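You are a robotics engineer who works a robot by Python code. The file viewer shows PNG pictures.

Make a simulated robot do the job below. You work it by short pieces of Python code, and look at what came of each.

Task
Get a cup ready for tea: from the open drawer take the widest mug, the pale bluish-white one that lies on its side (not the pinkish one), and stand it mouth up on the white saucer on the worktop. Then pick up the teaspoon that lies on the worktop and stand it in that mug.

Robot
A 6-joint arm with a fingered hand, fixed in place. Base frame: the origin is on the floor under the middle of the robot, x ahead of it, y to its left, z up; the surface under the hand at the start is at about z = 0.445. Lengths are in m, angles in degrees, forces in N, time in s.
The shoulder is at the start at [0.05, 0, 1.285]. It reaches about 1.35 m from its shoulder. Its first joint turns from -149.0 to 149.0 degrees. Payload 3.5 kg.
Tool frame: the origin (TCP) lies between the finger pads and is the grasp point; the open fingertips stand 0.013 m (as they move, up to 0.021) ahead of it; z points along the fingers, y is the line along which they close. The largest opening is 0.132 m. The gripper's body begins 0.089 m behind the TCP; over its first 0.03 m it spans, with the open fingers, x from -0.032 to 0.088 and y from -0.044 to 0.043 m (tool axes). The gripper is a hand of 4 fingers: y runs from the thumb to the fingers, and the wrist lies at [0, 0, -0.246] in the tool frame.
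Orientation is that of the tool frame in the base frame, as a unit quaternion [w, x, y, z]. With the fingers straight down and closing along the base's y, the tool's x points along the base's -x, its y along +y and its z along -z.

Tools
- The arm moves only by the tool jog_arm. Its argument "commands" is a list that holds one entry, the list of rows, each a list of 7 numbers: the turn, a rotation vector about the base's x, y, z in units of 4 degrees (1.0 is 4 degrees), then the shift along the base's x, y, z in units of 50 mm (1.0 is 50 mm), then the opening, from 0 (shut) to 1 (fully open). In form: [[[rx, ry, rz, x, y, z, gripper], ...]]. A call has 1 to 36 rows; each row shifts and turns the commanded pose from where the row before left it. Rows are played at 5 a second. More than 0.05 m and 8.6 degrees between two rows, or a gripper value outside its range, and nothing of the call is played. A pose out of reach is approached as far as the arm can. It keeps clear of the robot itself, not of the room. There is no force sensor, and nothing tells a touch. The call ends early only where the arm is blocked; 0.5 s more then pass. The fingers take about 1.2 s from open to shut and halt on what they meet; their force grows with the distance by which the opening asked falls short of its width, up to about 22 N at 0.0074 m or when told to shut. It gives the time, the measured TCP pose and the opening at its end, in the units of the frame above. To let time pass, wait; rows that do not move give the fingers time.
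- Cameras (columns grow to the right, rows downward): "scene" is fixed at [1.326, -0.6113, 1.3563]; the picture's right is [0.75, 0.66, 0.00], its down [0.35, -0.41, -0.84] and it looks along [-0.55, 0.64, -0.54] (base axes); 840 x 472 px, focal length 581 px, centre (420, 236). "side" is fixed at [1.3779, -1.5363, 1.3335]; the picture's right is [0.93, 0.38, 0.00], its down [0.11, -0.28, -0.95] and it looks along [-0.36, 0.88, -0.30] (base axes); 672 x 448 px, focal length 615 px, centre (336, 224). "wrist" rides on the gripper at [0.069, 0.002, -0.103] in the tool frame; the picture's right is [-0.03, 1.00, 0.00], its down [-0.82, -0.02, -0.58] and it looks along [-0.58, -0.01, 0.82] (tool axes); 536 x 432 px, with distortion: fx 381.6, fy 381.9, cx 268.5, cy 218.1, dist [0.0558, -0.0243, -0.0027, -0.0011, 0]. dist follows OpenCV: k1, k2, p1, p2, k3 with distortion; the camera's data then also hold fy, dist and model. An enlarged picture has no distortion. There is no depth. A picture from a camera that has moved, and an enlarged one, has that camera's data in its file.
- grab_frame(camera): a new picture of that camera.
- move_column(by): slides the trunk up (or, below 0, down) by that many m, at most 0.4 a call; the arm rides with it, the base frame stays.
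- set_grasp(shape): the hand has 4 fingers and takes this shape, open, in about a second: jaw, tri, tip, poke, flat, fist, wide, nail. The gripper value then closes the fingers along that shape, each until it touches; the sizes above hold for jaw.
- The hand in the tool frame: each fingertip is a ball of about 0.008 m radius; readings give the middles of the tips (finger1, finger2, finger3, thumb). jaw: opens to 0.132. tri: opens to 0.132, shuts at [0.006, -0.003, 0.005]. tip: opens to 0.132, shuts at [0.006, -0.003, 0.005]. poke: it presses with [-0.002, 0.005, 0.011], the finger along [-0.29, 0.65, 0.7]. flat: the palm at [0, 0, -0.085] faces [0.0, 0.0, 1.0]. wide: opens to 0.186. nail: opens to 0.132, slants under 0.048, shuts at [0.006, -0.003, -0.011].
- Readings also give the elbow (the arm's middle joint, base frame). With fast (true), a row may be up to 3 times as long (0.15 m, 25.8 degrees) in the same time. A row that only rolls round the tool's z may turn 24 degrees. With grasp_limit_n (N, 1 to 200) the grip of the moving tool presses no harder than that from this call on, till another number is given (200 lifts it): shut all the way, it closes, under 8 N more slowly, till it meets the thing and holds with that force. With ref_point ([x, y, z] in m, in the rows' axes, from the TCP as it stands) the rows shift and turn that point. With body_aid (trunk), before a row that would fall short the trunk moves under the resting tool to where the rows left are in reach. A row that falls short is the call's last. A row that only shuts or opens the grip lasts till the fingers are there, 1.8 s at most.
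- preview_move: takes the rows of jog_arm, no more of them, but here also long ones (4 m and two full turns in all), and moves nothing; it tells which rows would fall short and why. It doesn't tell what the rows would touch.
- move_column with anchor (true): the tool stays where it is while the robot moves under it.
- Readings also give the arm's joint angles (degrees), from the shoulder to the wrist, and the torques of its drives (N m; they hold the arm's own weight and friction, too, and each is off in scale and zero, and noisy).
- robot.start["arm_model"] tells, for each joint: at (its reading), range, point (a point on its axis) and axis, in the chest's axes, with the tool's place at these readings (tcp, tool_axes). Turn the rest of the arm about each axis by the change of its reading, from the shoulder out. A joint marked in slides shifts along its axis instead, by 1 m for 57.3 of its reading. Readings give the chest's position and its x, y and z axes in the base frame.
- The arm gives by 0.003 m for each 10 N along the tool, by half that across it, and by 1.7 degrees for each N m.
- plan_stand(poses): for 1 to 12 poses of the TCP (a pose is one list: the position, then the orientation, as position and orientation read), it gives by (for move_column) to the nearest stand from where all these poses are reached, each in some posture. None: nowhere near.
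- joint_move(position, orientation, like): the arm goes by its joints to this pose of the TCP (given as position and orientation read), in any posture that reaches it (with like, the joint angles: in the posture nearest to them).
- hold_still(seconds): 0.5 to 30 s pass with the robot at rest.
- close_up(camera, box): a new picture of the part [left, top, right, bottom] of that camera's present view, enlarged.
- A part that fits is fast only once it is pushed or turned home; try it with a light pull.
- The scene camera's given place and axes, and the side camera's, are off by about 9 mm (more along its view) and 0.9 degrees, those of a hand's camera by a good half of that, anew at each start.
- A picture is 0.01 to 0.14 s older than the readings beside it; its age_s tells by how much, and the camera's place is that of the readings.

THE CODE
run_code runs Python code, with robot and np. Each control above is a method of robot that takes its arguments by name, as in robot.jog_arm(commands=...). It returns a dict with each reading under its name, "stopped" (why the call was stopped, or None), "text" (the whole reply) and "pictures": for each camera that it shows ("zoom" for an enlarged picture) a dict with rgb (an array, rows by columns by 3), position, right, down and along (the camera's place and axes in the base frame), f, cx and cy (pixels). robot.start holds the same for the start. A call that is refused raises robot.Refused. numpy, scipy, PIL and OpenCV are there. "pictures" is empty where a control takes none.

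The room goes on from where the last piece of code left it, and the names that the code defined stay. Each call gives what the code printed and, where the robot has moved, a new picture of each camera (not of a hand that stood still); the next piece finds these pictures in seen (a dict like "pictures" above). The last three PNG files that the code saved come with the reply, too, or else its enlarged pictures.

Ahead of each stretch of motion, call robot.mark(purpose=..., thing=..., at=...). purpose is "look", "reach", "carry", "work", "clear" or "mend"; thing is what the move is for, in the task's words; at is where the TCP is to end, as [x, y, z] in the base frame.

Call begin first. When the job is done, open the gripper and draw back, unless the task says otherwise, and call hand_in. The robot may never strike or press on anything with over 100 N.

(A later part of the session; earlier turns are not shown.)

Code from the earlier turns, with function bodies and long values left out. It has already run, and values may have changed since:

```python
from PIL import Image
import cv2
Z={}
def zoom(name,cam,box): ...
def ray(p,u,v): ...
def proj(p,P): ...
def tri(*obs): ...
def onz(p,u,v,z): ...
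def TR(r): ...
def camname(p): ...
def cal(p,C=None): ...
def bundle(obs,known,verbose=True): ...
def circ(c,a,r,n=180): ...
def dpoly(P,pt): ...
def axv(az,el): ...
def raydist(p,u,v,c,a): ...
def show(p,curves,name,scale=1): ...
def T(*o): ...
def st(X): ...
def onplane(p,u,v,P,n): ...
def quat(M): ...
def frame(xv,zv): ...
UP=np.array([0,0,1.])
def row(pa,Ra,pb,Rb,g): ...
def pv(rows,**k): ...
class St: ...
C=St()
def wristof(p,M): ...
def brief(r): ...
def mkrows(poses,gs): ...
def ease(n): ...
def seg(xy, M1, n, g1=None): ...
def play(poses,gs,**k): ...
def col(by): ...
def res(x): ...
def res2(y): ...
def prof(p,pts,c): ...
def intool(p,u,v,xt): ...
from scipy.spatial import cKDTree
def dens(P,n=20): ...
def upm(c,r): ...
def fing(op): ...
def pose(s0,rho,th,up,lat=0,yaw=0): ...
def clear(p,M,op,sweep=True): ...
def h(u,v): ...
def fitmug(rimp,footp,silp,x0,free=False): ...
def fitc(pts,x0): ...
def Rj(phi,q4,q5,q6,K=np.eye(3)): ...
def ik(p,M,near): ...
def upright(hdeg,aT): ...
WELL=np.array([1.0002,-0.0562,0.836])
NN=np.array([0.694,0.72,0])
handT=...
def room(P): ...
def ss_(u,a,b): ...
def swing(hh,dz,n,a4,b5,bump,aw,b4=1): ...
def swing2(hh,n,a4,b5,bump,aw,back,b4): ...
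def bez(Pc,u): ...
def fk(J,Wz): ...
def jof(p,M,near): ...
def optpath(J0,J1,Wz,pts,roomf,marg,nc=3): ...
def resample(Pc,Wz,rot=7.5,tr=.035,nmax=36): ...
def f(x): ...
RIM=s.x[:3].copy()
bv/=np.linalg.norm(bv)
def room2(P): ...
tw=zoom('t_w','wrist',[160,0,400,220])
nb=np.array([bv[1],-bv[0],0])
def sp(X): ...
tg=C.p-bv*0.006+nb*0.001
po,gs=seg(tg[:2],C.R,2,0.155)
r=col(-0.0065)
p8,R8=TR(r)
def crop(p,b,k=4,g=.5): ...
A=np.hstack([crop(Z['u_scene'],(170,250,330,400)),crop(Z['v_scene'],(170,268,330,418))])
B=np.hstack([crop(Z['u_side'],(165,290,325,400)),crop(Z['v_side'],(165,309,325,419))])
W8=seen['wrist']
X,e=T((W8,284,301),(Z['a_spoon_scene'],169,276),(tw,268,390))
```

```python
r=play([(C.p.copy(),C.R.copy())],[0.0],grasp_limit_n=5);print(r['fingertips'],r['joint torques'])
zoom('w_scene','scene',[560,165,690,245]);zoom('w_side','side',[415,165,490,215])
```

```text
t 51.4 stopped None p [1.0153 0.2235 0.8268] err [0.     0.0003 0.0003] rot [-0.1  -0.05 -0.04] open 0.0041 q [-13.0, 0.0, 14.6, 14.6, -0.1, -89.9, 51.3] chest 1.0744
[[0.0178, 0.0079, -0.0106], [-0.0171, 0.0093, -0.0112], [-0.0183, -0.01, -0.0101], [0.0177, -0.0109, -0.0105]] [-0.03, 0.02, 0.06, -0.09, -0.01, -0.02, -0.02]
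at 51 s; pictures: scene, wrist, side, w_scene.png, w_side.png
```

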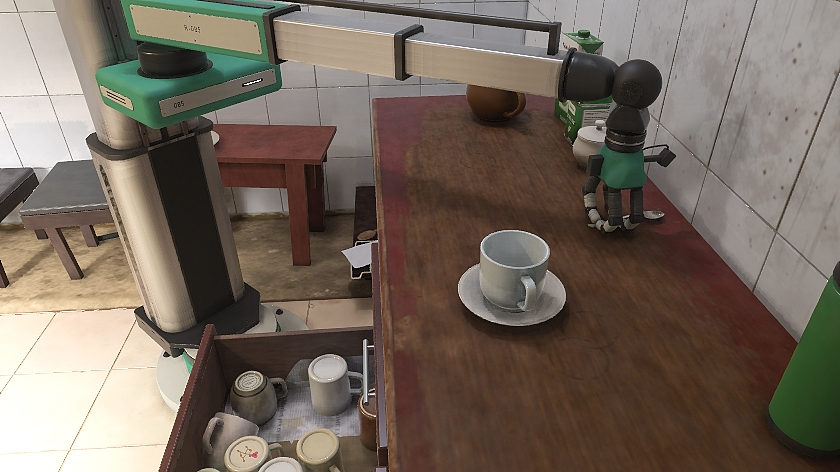

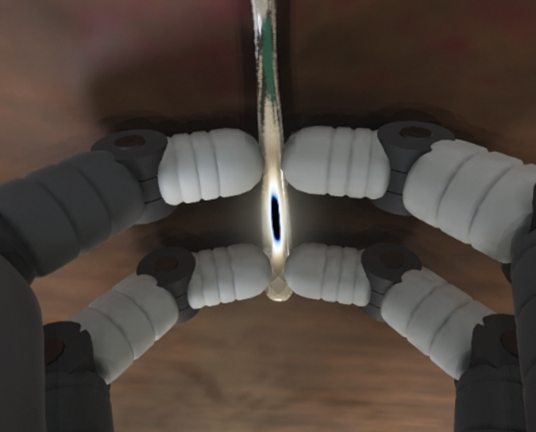

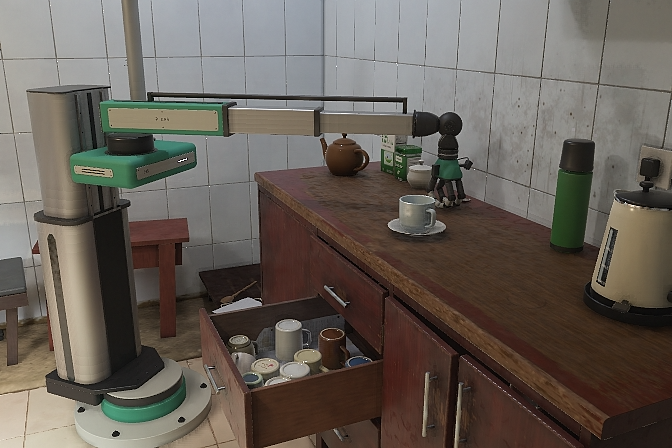

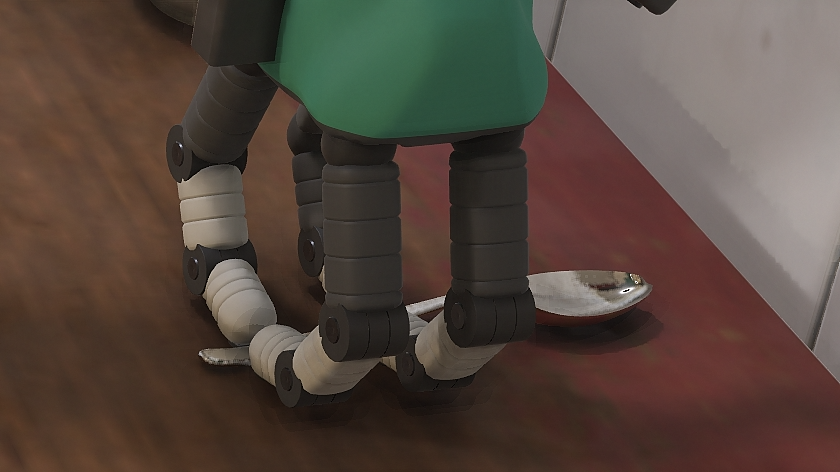

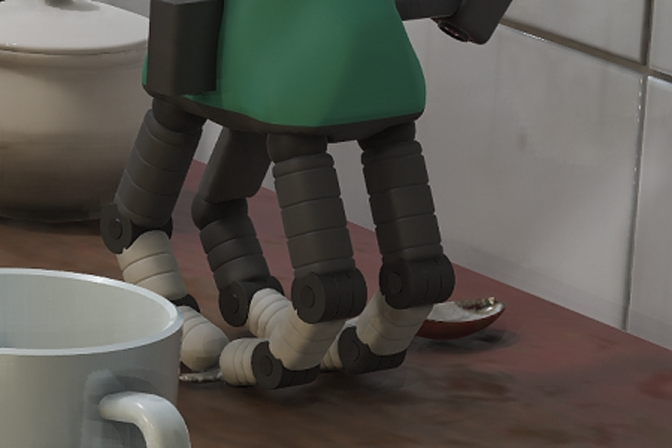

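```python
robot.mark(purpose='carry',thing='teaspoon',at=[1.0,-0.07,0.945])
r=col(0.02);print(r['fingertips'])
zoom('x_scene','scene',[560,160,690,240]);zoom('x_side','side',[415,160,490,210])
```

```text
t 52.3 stopped None p [1.0152 0.223  0.8465] err [-0.0001 -0.0002  0.    ] rot [-0.05 -0.15 -0.04] open 0.0041 q [-13.1, 0.0, 14.6, 14.6, -0.1, -89.9, 51.3] chest 1.0931
[[0.0178, 0.0079, -0.0106], [-0.0171, 0.0093, -0.0112], [-0.0183, -0.01, -0.0101], [0.0177, -0.0109, -0.0105]]
at 52 s; pictures: scene, wrist, side, x_scene.png, x_side.png
```

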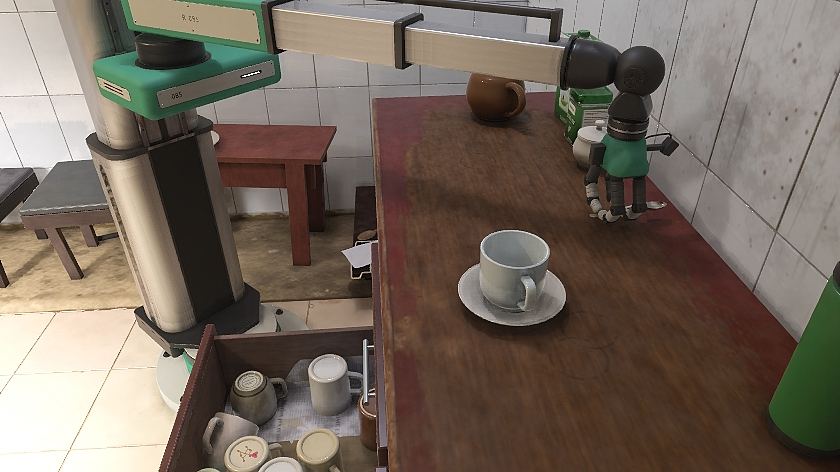

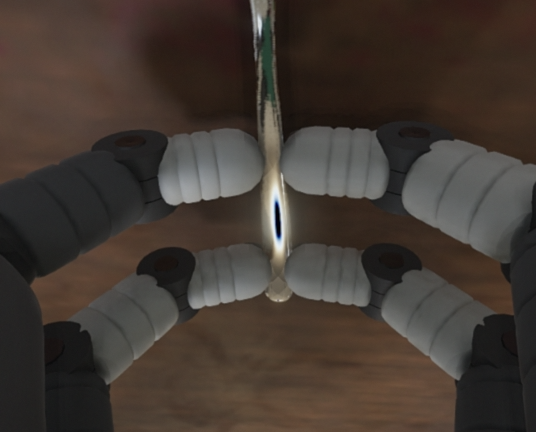

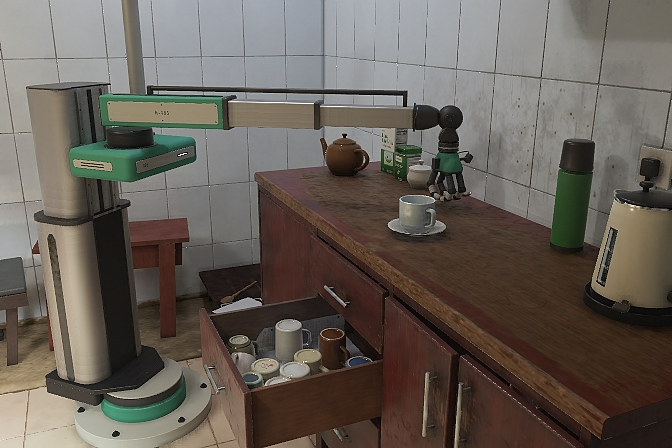

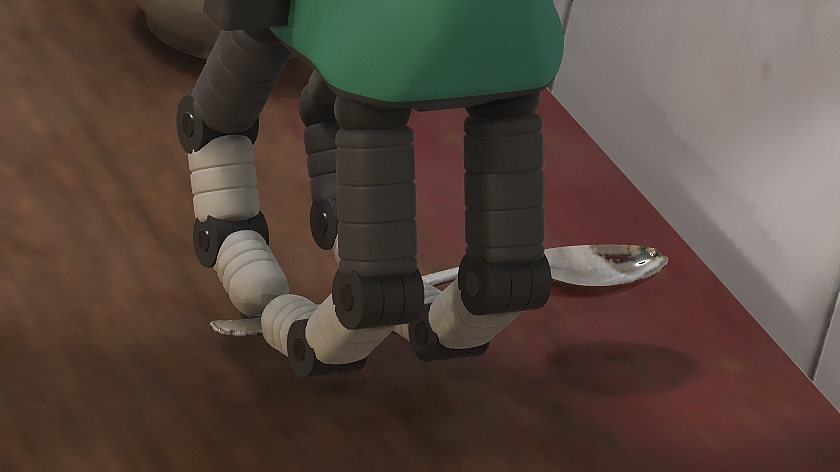

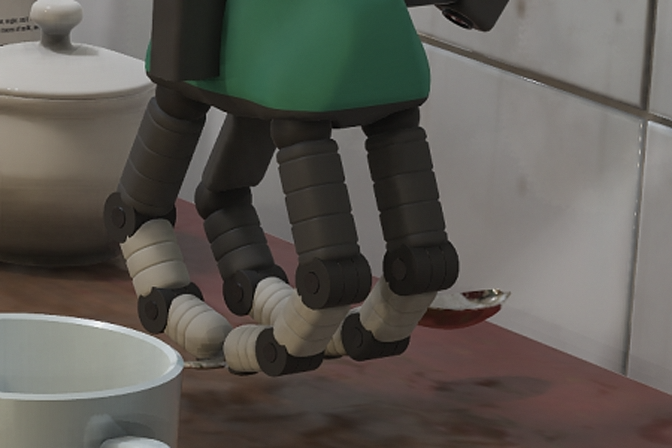

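```python
r9=C.last;p9,R9=TR(r9);xs,xd=Z['x_scene'],Z['x_side']
for nm,o in {'tip':((xs,668,259),(xd,511,294)),'end':((xs,210,325),(seen['wrist'],279,301))}.items():
    X,e=T(*o);print(nm,R9.T@(X-p9),e)
for pt in [(511,294),(490,316),(460,329),(430,327)]: print(R9.T@(onplane(xd,*pt,p9-R9[:,1]*.003,R9[:,1])-p9))
spT=np.array([[-.036,0,-.007],[-.02,0,-.005],[0.018,-.001,-.009],[.05,-.002,-.016],[.058,-.002,-.015],[.07,-.003,-.006],[.085,-.003,-.003],[.098,-.004,-.006],[.105,-.004,-.012],[.083,.012,-.013],[.083,-.018,-.013]])
def ins(psi,beta,rt,zt):
    hv=axv(np.radians(psi),0);b=np.radians(beta)
    M=frame(-UP,hv*np.cos(b)-UP*np.sin(b));tip=np.array([RIM[0],RIM[1],zt])+hv*rt
    return tip-M@spT[8],M
def nailpts(op):
    h=op/2+.008;out=[]
    for sx in(.018,-.018):
        for sy in(1,-1): out.append(dens(np.array([[sx,sy*h,-.011],[sx,sy*(h+.021),-.024],[sx,sy*(h+.028),-.056],[sx,sy*.032,-.087]]),12))
    return np.vstack(out)
rimP=np.vstack([circ(RIM,UP,r_,200) for r_ in(.0415,.044,.046)]);rt_=cKDTree(rimP)
for beta in(15,20,25,30):
    for rt in(-.018,):
        p,M=ins(-95,beta,rt,0.849)
        print(beta,p,[round((rt_.query(p+nailpts(o)@M.T)[0]-.0115).min(),4) for o in(.004,.022)],'spoon-rim',rt_.query(p+dens(spT[:9])@M.T)[0].min().round(4),'low',(p+spT@M.T)[:,2].min().round(4),jof(p,M,[-60,-100,10]))
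```

```text
tip [ 0.1006 -0.0013 -0.0124] [0.0003, 0.0003]
end [-0.0395 -0.0025 -0.0069] [0.0005, 0.0005]
[ 0.1024 -0.003  -0.0117]
[ 0.0937 -0.003  -0.0051]
[ 0.0806 -0.003  -0.0022]
[ 0.0672 -0.003  -0.0046]
15 [ 1.0016 -0.0775  0.9473] [np.float64(0.0055), np.float64(0.0039)] spoon-rim 0.0356 low 0.849 [   9.3027    0.9853  -74.5428 -103.8055    3.7752]
20 [ 1.0009 -0.0859  0.9436] [np.float64(0.0046), np.float64(0.0024)] spoon-rim 0.0282 low 0.849 [   8.4613    0.9817  -69.4815 -102.6356    4.6802]
25 [ 1.0002 -0.094   0.9391] [np.float64(0.0025), np.float64(-0.0003)] spoon-rim 0.0203 low 0.849 [   7.5339    0.9781  -64.4666 -101.3431    5.3674]
30 [ 0.9995 -0.1016  0.9339] [np.float64(-0.0008), np.float64(-0.0044)] spoon-rim 0.0123 low 0.849 [  6.5262   0.9744 -59.492  -99.965    5.822 ]
at 52 s; pictures: none, as the robot has not moved
```

```python
pi_,Mi=ins(-95,20,-.016,0.849)
Wz=wristof(pi_,Mi)[2]+0.098;up_=Wz-wristof(C.p,C.R)[2];print(up_)
J0=jof(C.p,C.R,[0,-90,51]);J1=jof(pi_,Mi,[-60,-100,10])
Pc=np.linspace(J0,J1,4);po,J=resample(Pc,Wz,rot=5,tr=.022)
ptsT=np.vstack([spT,nailpts(.004),handT[12:]])
def room3(P):
    dr=np.linalg.norm(P[:,:2]-WELL[:2],axis=1)-.048;dz=P[:,2]-.92
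    d2=np.where((dr>0)&(dz>0),np.hypot(dr,dz),np.maximum(dr,dz))
    return min(d2.min(),(P[:,2]-.83).min(),(1.0-P@NN).min())
cl=np.array([room3(p+ptsT@M.T) for p,M in po]);print(len(po),cl.round(3))
if cl.min()>0.015:
    robot.mark(purpose='carry',thing='teaspoon',at=[float(v) for v in pi_])
    r=col(up_)
    gs=[0.0]*len(po);r=pv(mkrows(po,gs))
    if 'every row' in r['text']:
        r=play(po,gs);print(r['fingertips'])
        zoom('y_scene','scene',[440,140,620,300]);zoom('y_side','side',[375,135,475,235])
```

```text
0.03313582282182059
21 [0.035 0.043 0.046 0.044 0.042 0.04  0.04  0.04  0.041 0.042 0.039 0.038
 0.038 0.038 0.026 0.013 0.004 0.01  0.018 0.024 0.027]
at 52 s; pictures: none, as the robot has not moved
```

```python
Wz=wristof(pi_,Mi)[2]+0.102;up_=Wz-wristof(C.p,C.R)[2]
Pc,f_=optpath(J0,J1,Wz,ptsT[::2],room3,.03);po,J=resample(Pc,Wz,rot=5,tr=.022)
cl=np.array([room3(p+ptsT@M.T) for p,M in po]);print(len(po));print(np.c_[J,[p for p,M in po],cl].round(3))
if cl.min()>0.018 and np.abs(J[:,3]).max()<112 and J[:,1].max()<1.09:
    robot.mark(purpose='carry',thing='teaspoon',at=[float(v) for v in pi_])
    r=col(up_)
    gs=[0.0]*len(po);r=pv(mkrows(po,gs))
    if 'every row' in r['text']:
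        r=play(po,gs);print(r['fingertips'])
        zoom('y_scene','scene',[440,140,620,300]);zoom('y_side','side',[375,135,475,235])
```

```text
22
[[  13.068    0.991   -1.203  -90.174   50.718    1.016    0.219    0.884
     0.034]
 [  13.142    0.991   -3.584  -90.544   49.719    1.016    0.21     0.884
     0.04 ]
 [  13.208    0.991   -7.101  -91.147   48.04     1.017    0.196    0.886
     0.049]
 [  13.222    0.99   -11.13   -91.911   45.846    1.017    0.178    0.888
     0.048]
 [  13.183    0.99   -15.113  -92.718   43.472    1.017    0.161    0.892
     0.046]
 [  13.108    0.99   -19.094  -93.539   41.005    1.017    0.143    0.898
     0.045]
 [  13.015    0.989  -23.116  -94.35    38.53     1.017    0.125    0.904
     0.044]
 [  12.92     0.989  -27.21   -95.128   36.114    1.017    0.107    0.912
     0.045]
 [  12.831    0.988  -31.389  -95.86    33.799    1.017    0.09     0.921
     0.048]
 [  12.75     0.988  -35.651  -96.541   31.597    1.018    0.073    0.931
     0.052]
 [  12.671    0.988  -39.984  -97.172   29.495    1.018    0.057    0.943
     0.057]
 [  12.587    0.988  -44.37   -97.759   27.461    1.019    0.042    0.955
     0.063]
 [  12.482    0.988  -48.787  -98.313   25.443    1.02     0.027    0.969
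     0.07 ]
 [  12.337    0.988  -53.147  -98.842   23.397    1.02     0.013    0.984
     0.069]
 [  12.126    0.988  -57.368  -99.359   21.247    1.02    -0.001    0.999
     0.06 ]
 [  11.811    0.988  -61.35   -99.884   18.885    1.019   -0.015    1.013
     0.048]
 [  11.338    0.987  -64.913 -100.442   16.169    1.017   -0.03     1.027
     0.038]
 [  10.645    0.986  -67.724 -101.054   12.973    1.014   -0.046    1.038
     0.031]
 [   9.826    0.984  -69.234 -101.639    9.746    1.01    -0.063    1.044
     0.03 ]
 [   9.112    0.983  -69.646 -102.087    7.199    1.005   -0.075    1.046
     0.031]
 [   8.606    0.982  -69.6   -102.383    5.49     1.002   -0.084    1.046
     0.031]
 [   8.348    0.981  -69.49  -102.529    4.639    1.001   -0.088    1.046
     0.031]]
t 53.2 stopped None p [1.0147 0.2228 0.8852] err [-0.0006 -0.0004  0.0016] rot [-0.    0.   -0.04] open 0.0044 q [-13.1, 0.0, 14.6, 14.6, -0.1, -89.9, 51.3] chest 1.1301
   every row is in reach
t 58.0 stopped None p [ 1.0006 -0.0867  1.0456] err [-0.0001  0.0012  0.    ] rot [-0.12  0.02 -0.06] open 0.0046 q [-8.4, 0.0, 14.3, 14.3, -69.6, -102.5, 4.7] chest 1.1296
[[0.0179, 0.0078, -0.0113], [-0.0171, 0.0093, -0.0112], [-0.0177, -0.0097, -0.0107], [0.0177, -0.0109, -0.0105]]
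at 58 s; pictures: scene, wrist, side, y_scene.png, y_side.png
```

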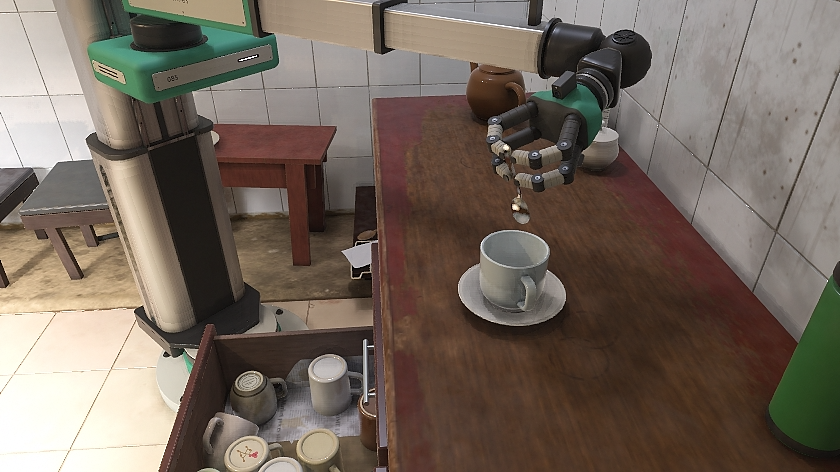

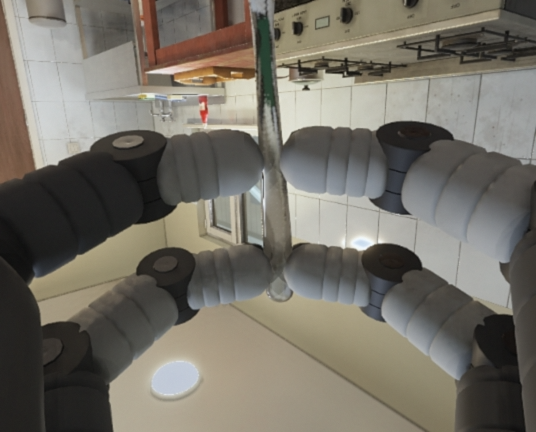

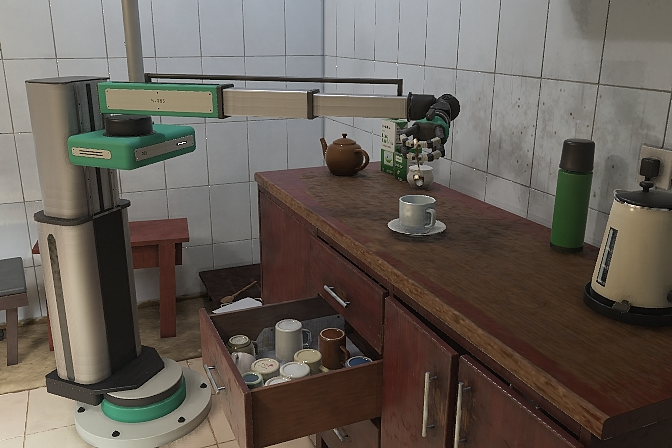

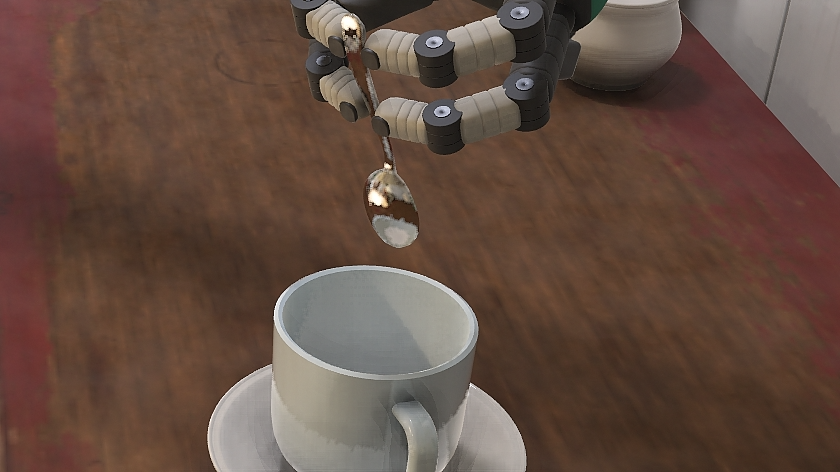

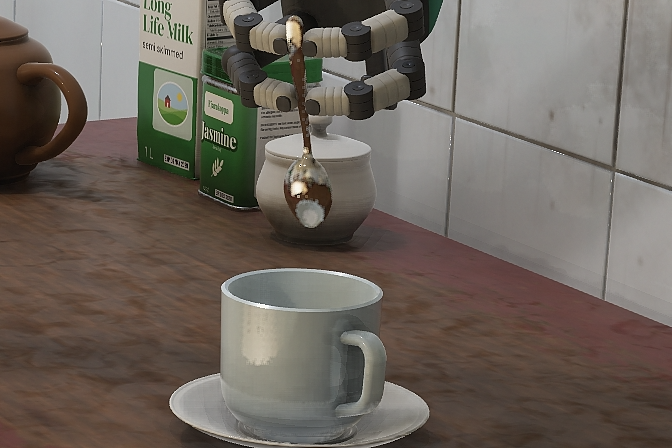

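```python
ys,yd=Z['y_scene'],Z['y_side']
X,e=T((ys,402,247),(yd,311,228));print('tip',X,e,X-RIM)
pA,RA=TR(C.last);print(pA+RA@spT[8],RA.T@(X-pA))
if np.linalg.norm((X-RIM)[:2])<0.023:
    dz=0.850-X[2];dz=max(dz,-0.103);print(dz)
    r=col(dz);print(r['fingertips'],r['joint torques'])
    zoom('z_scene','scene',[445,180,605,325]);zoom('z_side','side',[375,160,475,240])
```

```text
tip [ 0.999  -0.0402  0.9519] [0.0007, 0.0007] [-0.0004  0.0163  0.0318]
[ 1.0007 -0.0395  0.9509] [ 0.1038 -0.0056 -0.0115]
-0.10188156244979629
t 59.7 stopped None p [ 1.0003 -0.0885  0.9433] err [-0.0004 -0.0006 -0.0004] rot [-0.13 -0.11  0.04] open 0.0042 q [-8.4, 0.0, 14.3, 14.3, -69.6, -102.5, 4.7] chest 1.0286
[[0.0179, 0.0078, -0.0113], [-0.0171, 0.0093, -0.0112], [-0.0177, -0.0097, -0.0107], [0.0177, -0.0109, -0.0105]] [-0.4, 0.01, -0.06, -0.12, -1.1, -0.11, -0.02]
at 60 s; pictures: scene, wrist, side, z_scene.png, z_side.png
```

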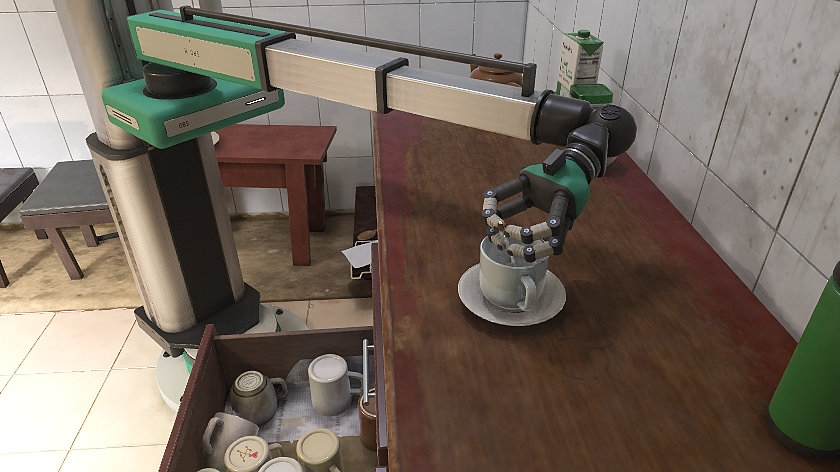

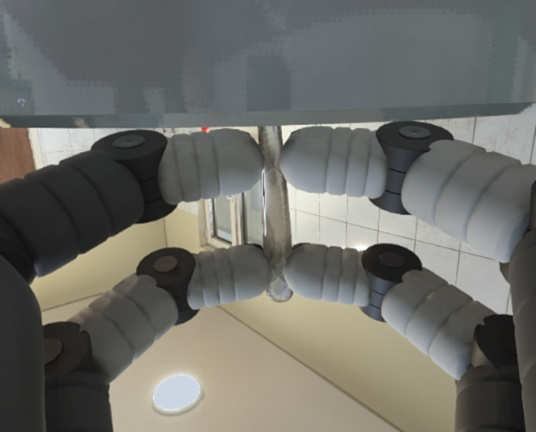

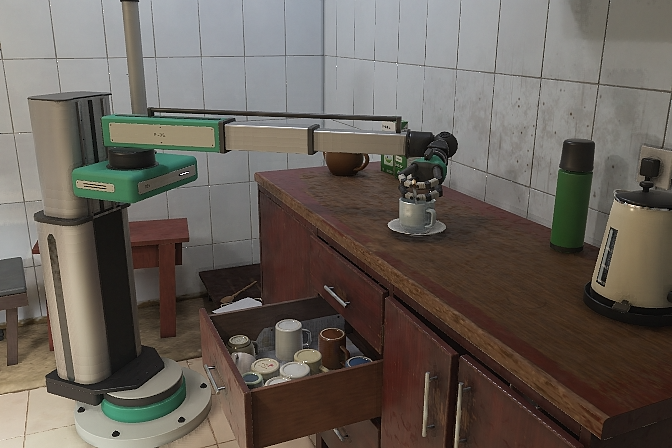

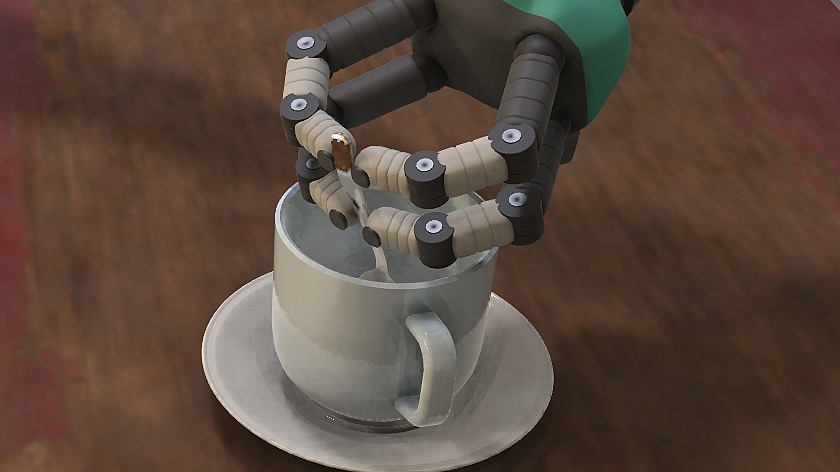

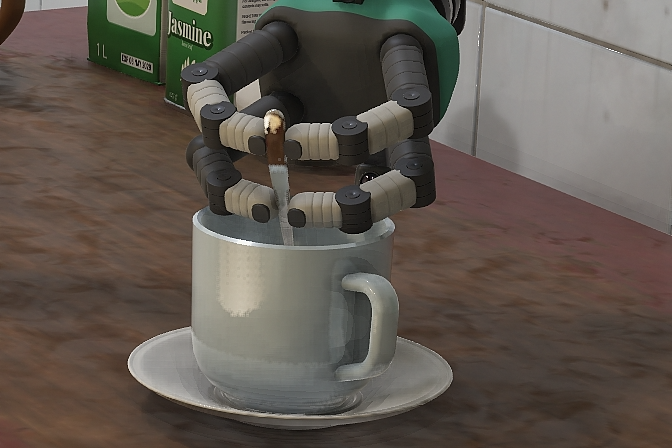

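```python
robot.mark(purpose='clear',thing='teaspoon',at=[float(v) for v in C.p+UP*0.15])
r=play([(C.p.copy(),C.R.copy())]*3,[0.07,0.12,0.17]);print(r['fingertips'])
zoom('aa_scene','scene',[445,180,605,325]);zoom('aa_side','side',[375,160,475,240])
```

```text
t 61.9 stopped None p [ 1.0002 -0.0885  0.9433] err [-0.0005 -0.0006 -0.0004] rot [-0.13 -0.11  0.04] open 0.0207 q [-8.4, 0.0, 14.3, 14.3, -69.6, -102.5, 4.7] chest 1.0286
[[0.0181, 0.0182, -0.0101], [-0.0181, 0.0191, -0.0106], [-0.0182, -0.0191, -0.0107], [0.0178, -0.0187, -0.0115]]
at 62 s; pictures: scene, wrist, side, aa_scene.png, aa_side.png
```

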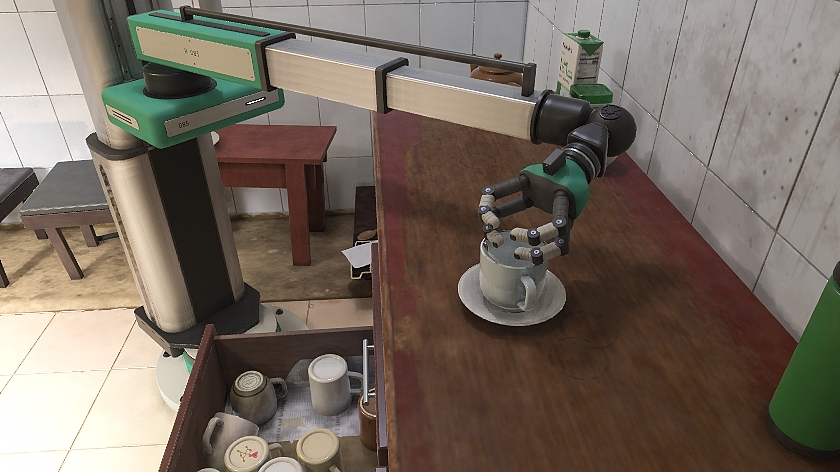

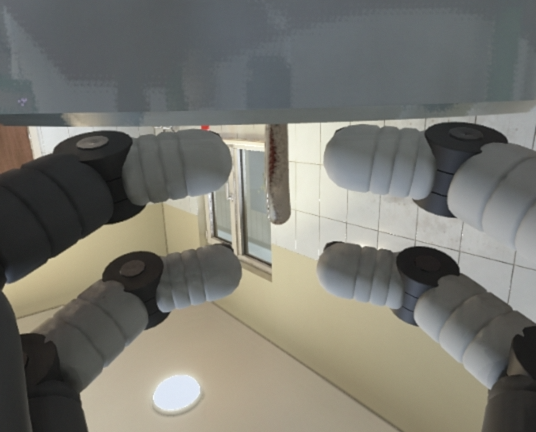

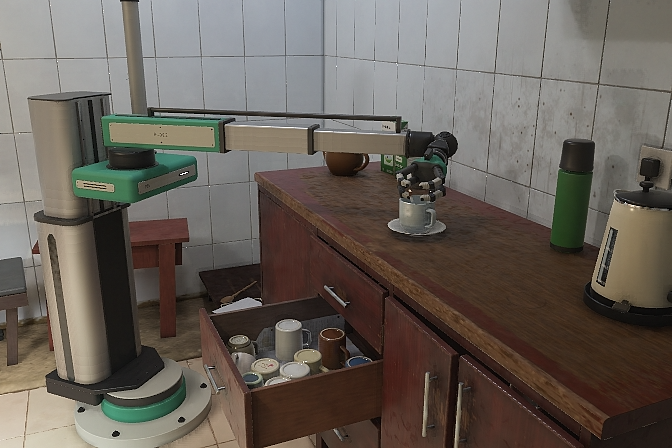

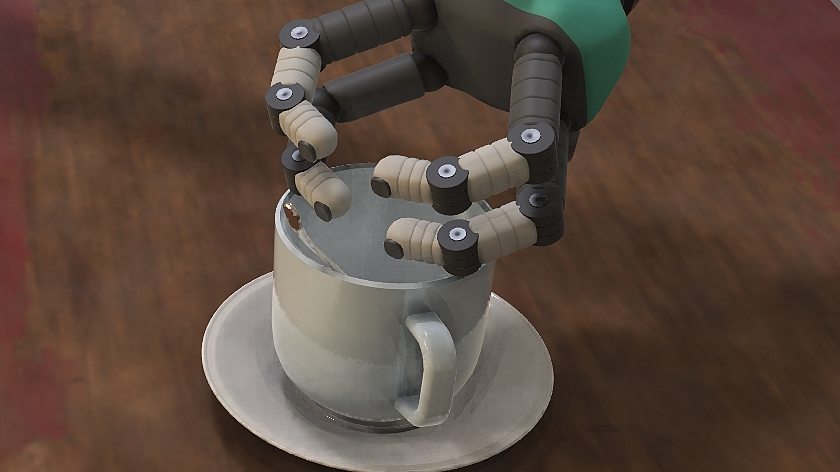

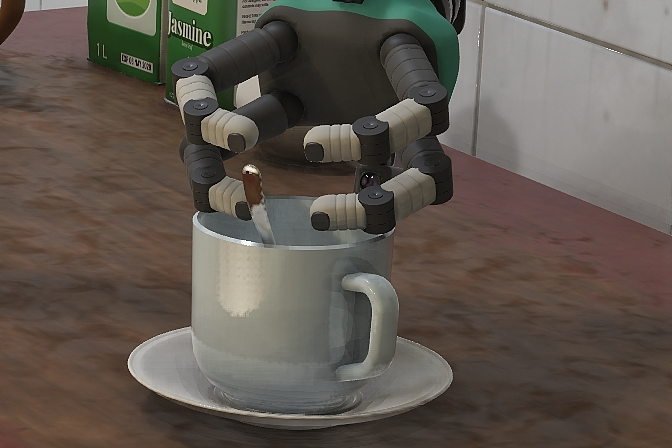

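```python
tg=C.p+UP*0.14+np.array([-0.08,0.04,0])
robot.mark(purpose='clear',thing='teaspoon',at=[float(v) for v in tg])
r=col(0.14)
po,gs=seg(tg[:2],C.R,7,1.0)
r=pv(mkrows(po,gs))
if 'every row' in r['text']: r=play(po,gs,grasp_limit_n=200)
zoom('ab_scene','scene',[440,200,590,330]);zoom('ab_side','side',[370,170,470,245]);zoom('ab_drawer','scene',[180,320,400,472])
```

```text
t 63.8 stopped None p [ 1.0003 -0.0878  1.0856] err [-0.0004  0.0001  0.0019] rot [ 0.   -0.11  0.03] open 0.0207 q [-8.4, 0.0, 14.3, 14.3, -69.5, -102.5, 4.7] chest 1.1685
   every row is in reach
t 65.6 stopped None p [ 0.9209 -0.0481  1.086 ] err [ 0.0002 -0.0002  0.0023] rot [-0.06 -0.18  0.08] open 0.1119 q [-11.6, 0.0, 12.3, 12.3, -69.3, -105.5, 5.9] chest 1.1682
at 66 s; pictures: scene, wrist, side, ab_scene.png, ab_side.png, ab_drawer.png
```

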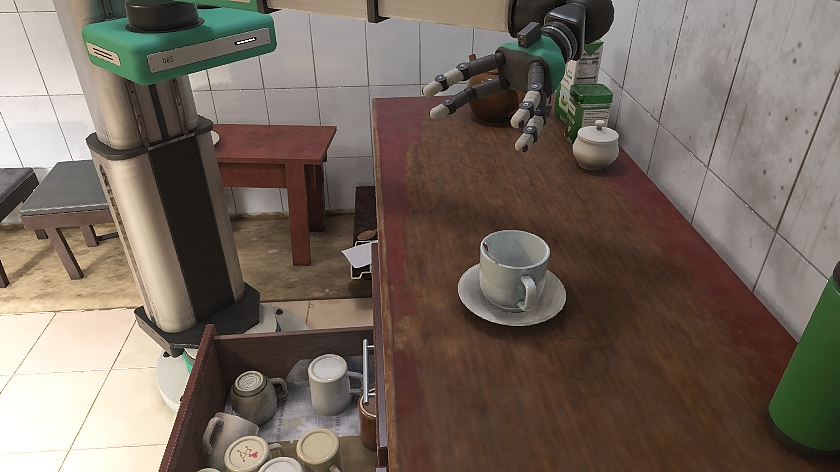

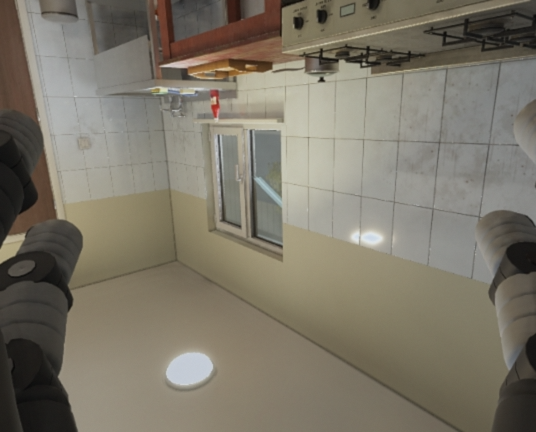

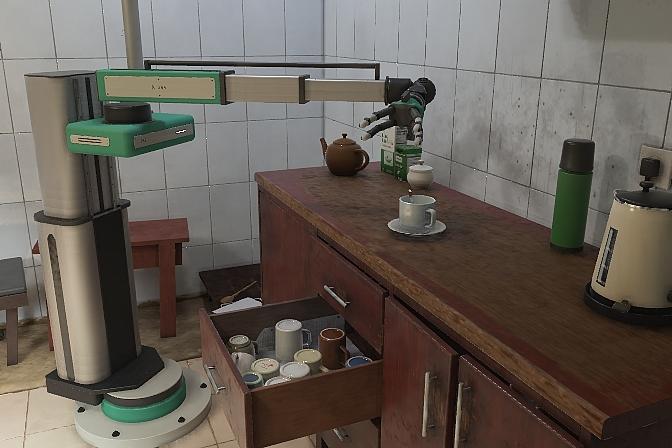

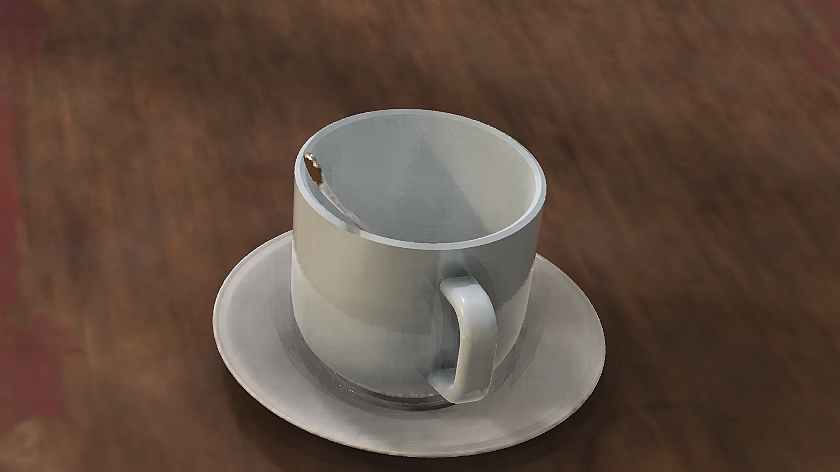

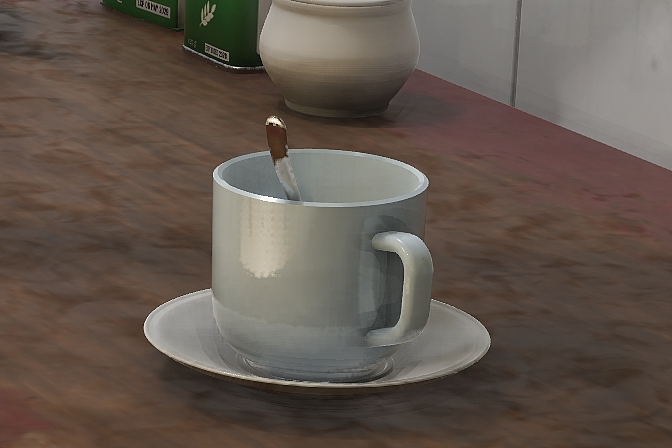

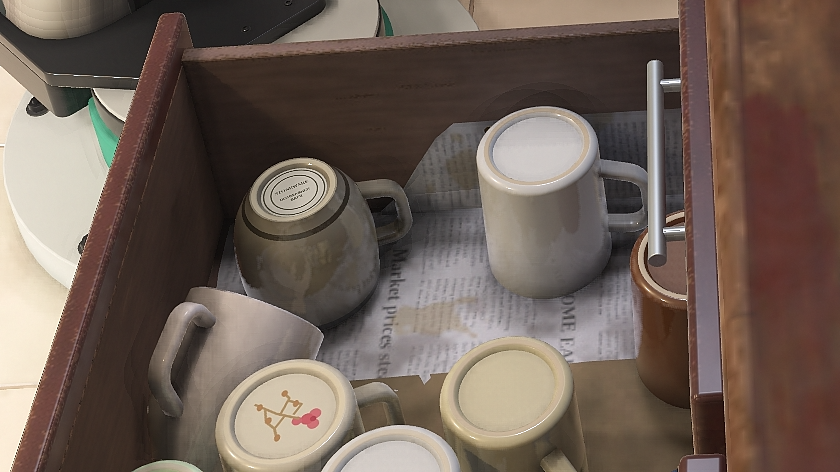

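Request:
hand_in()

```text
Handed in.
```

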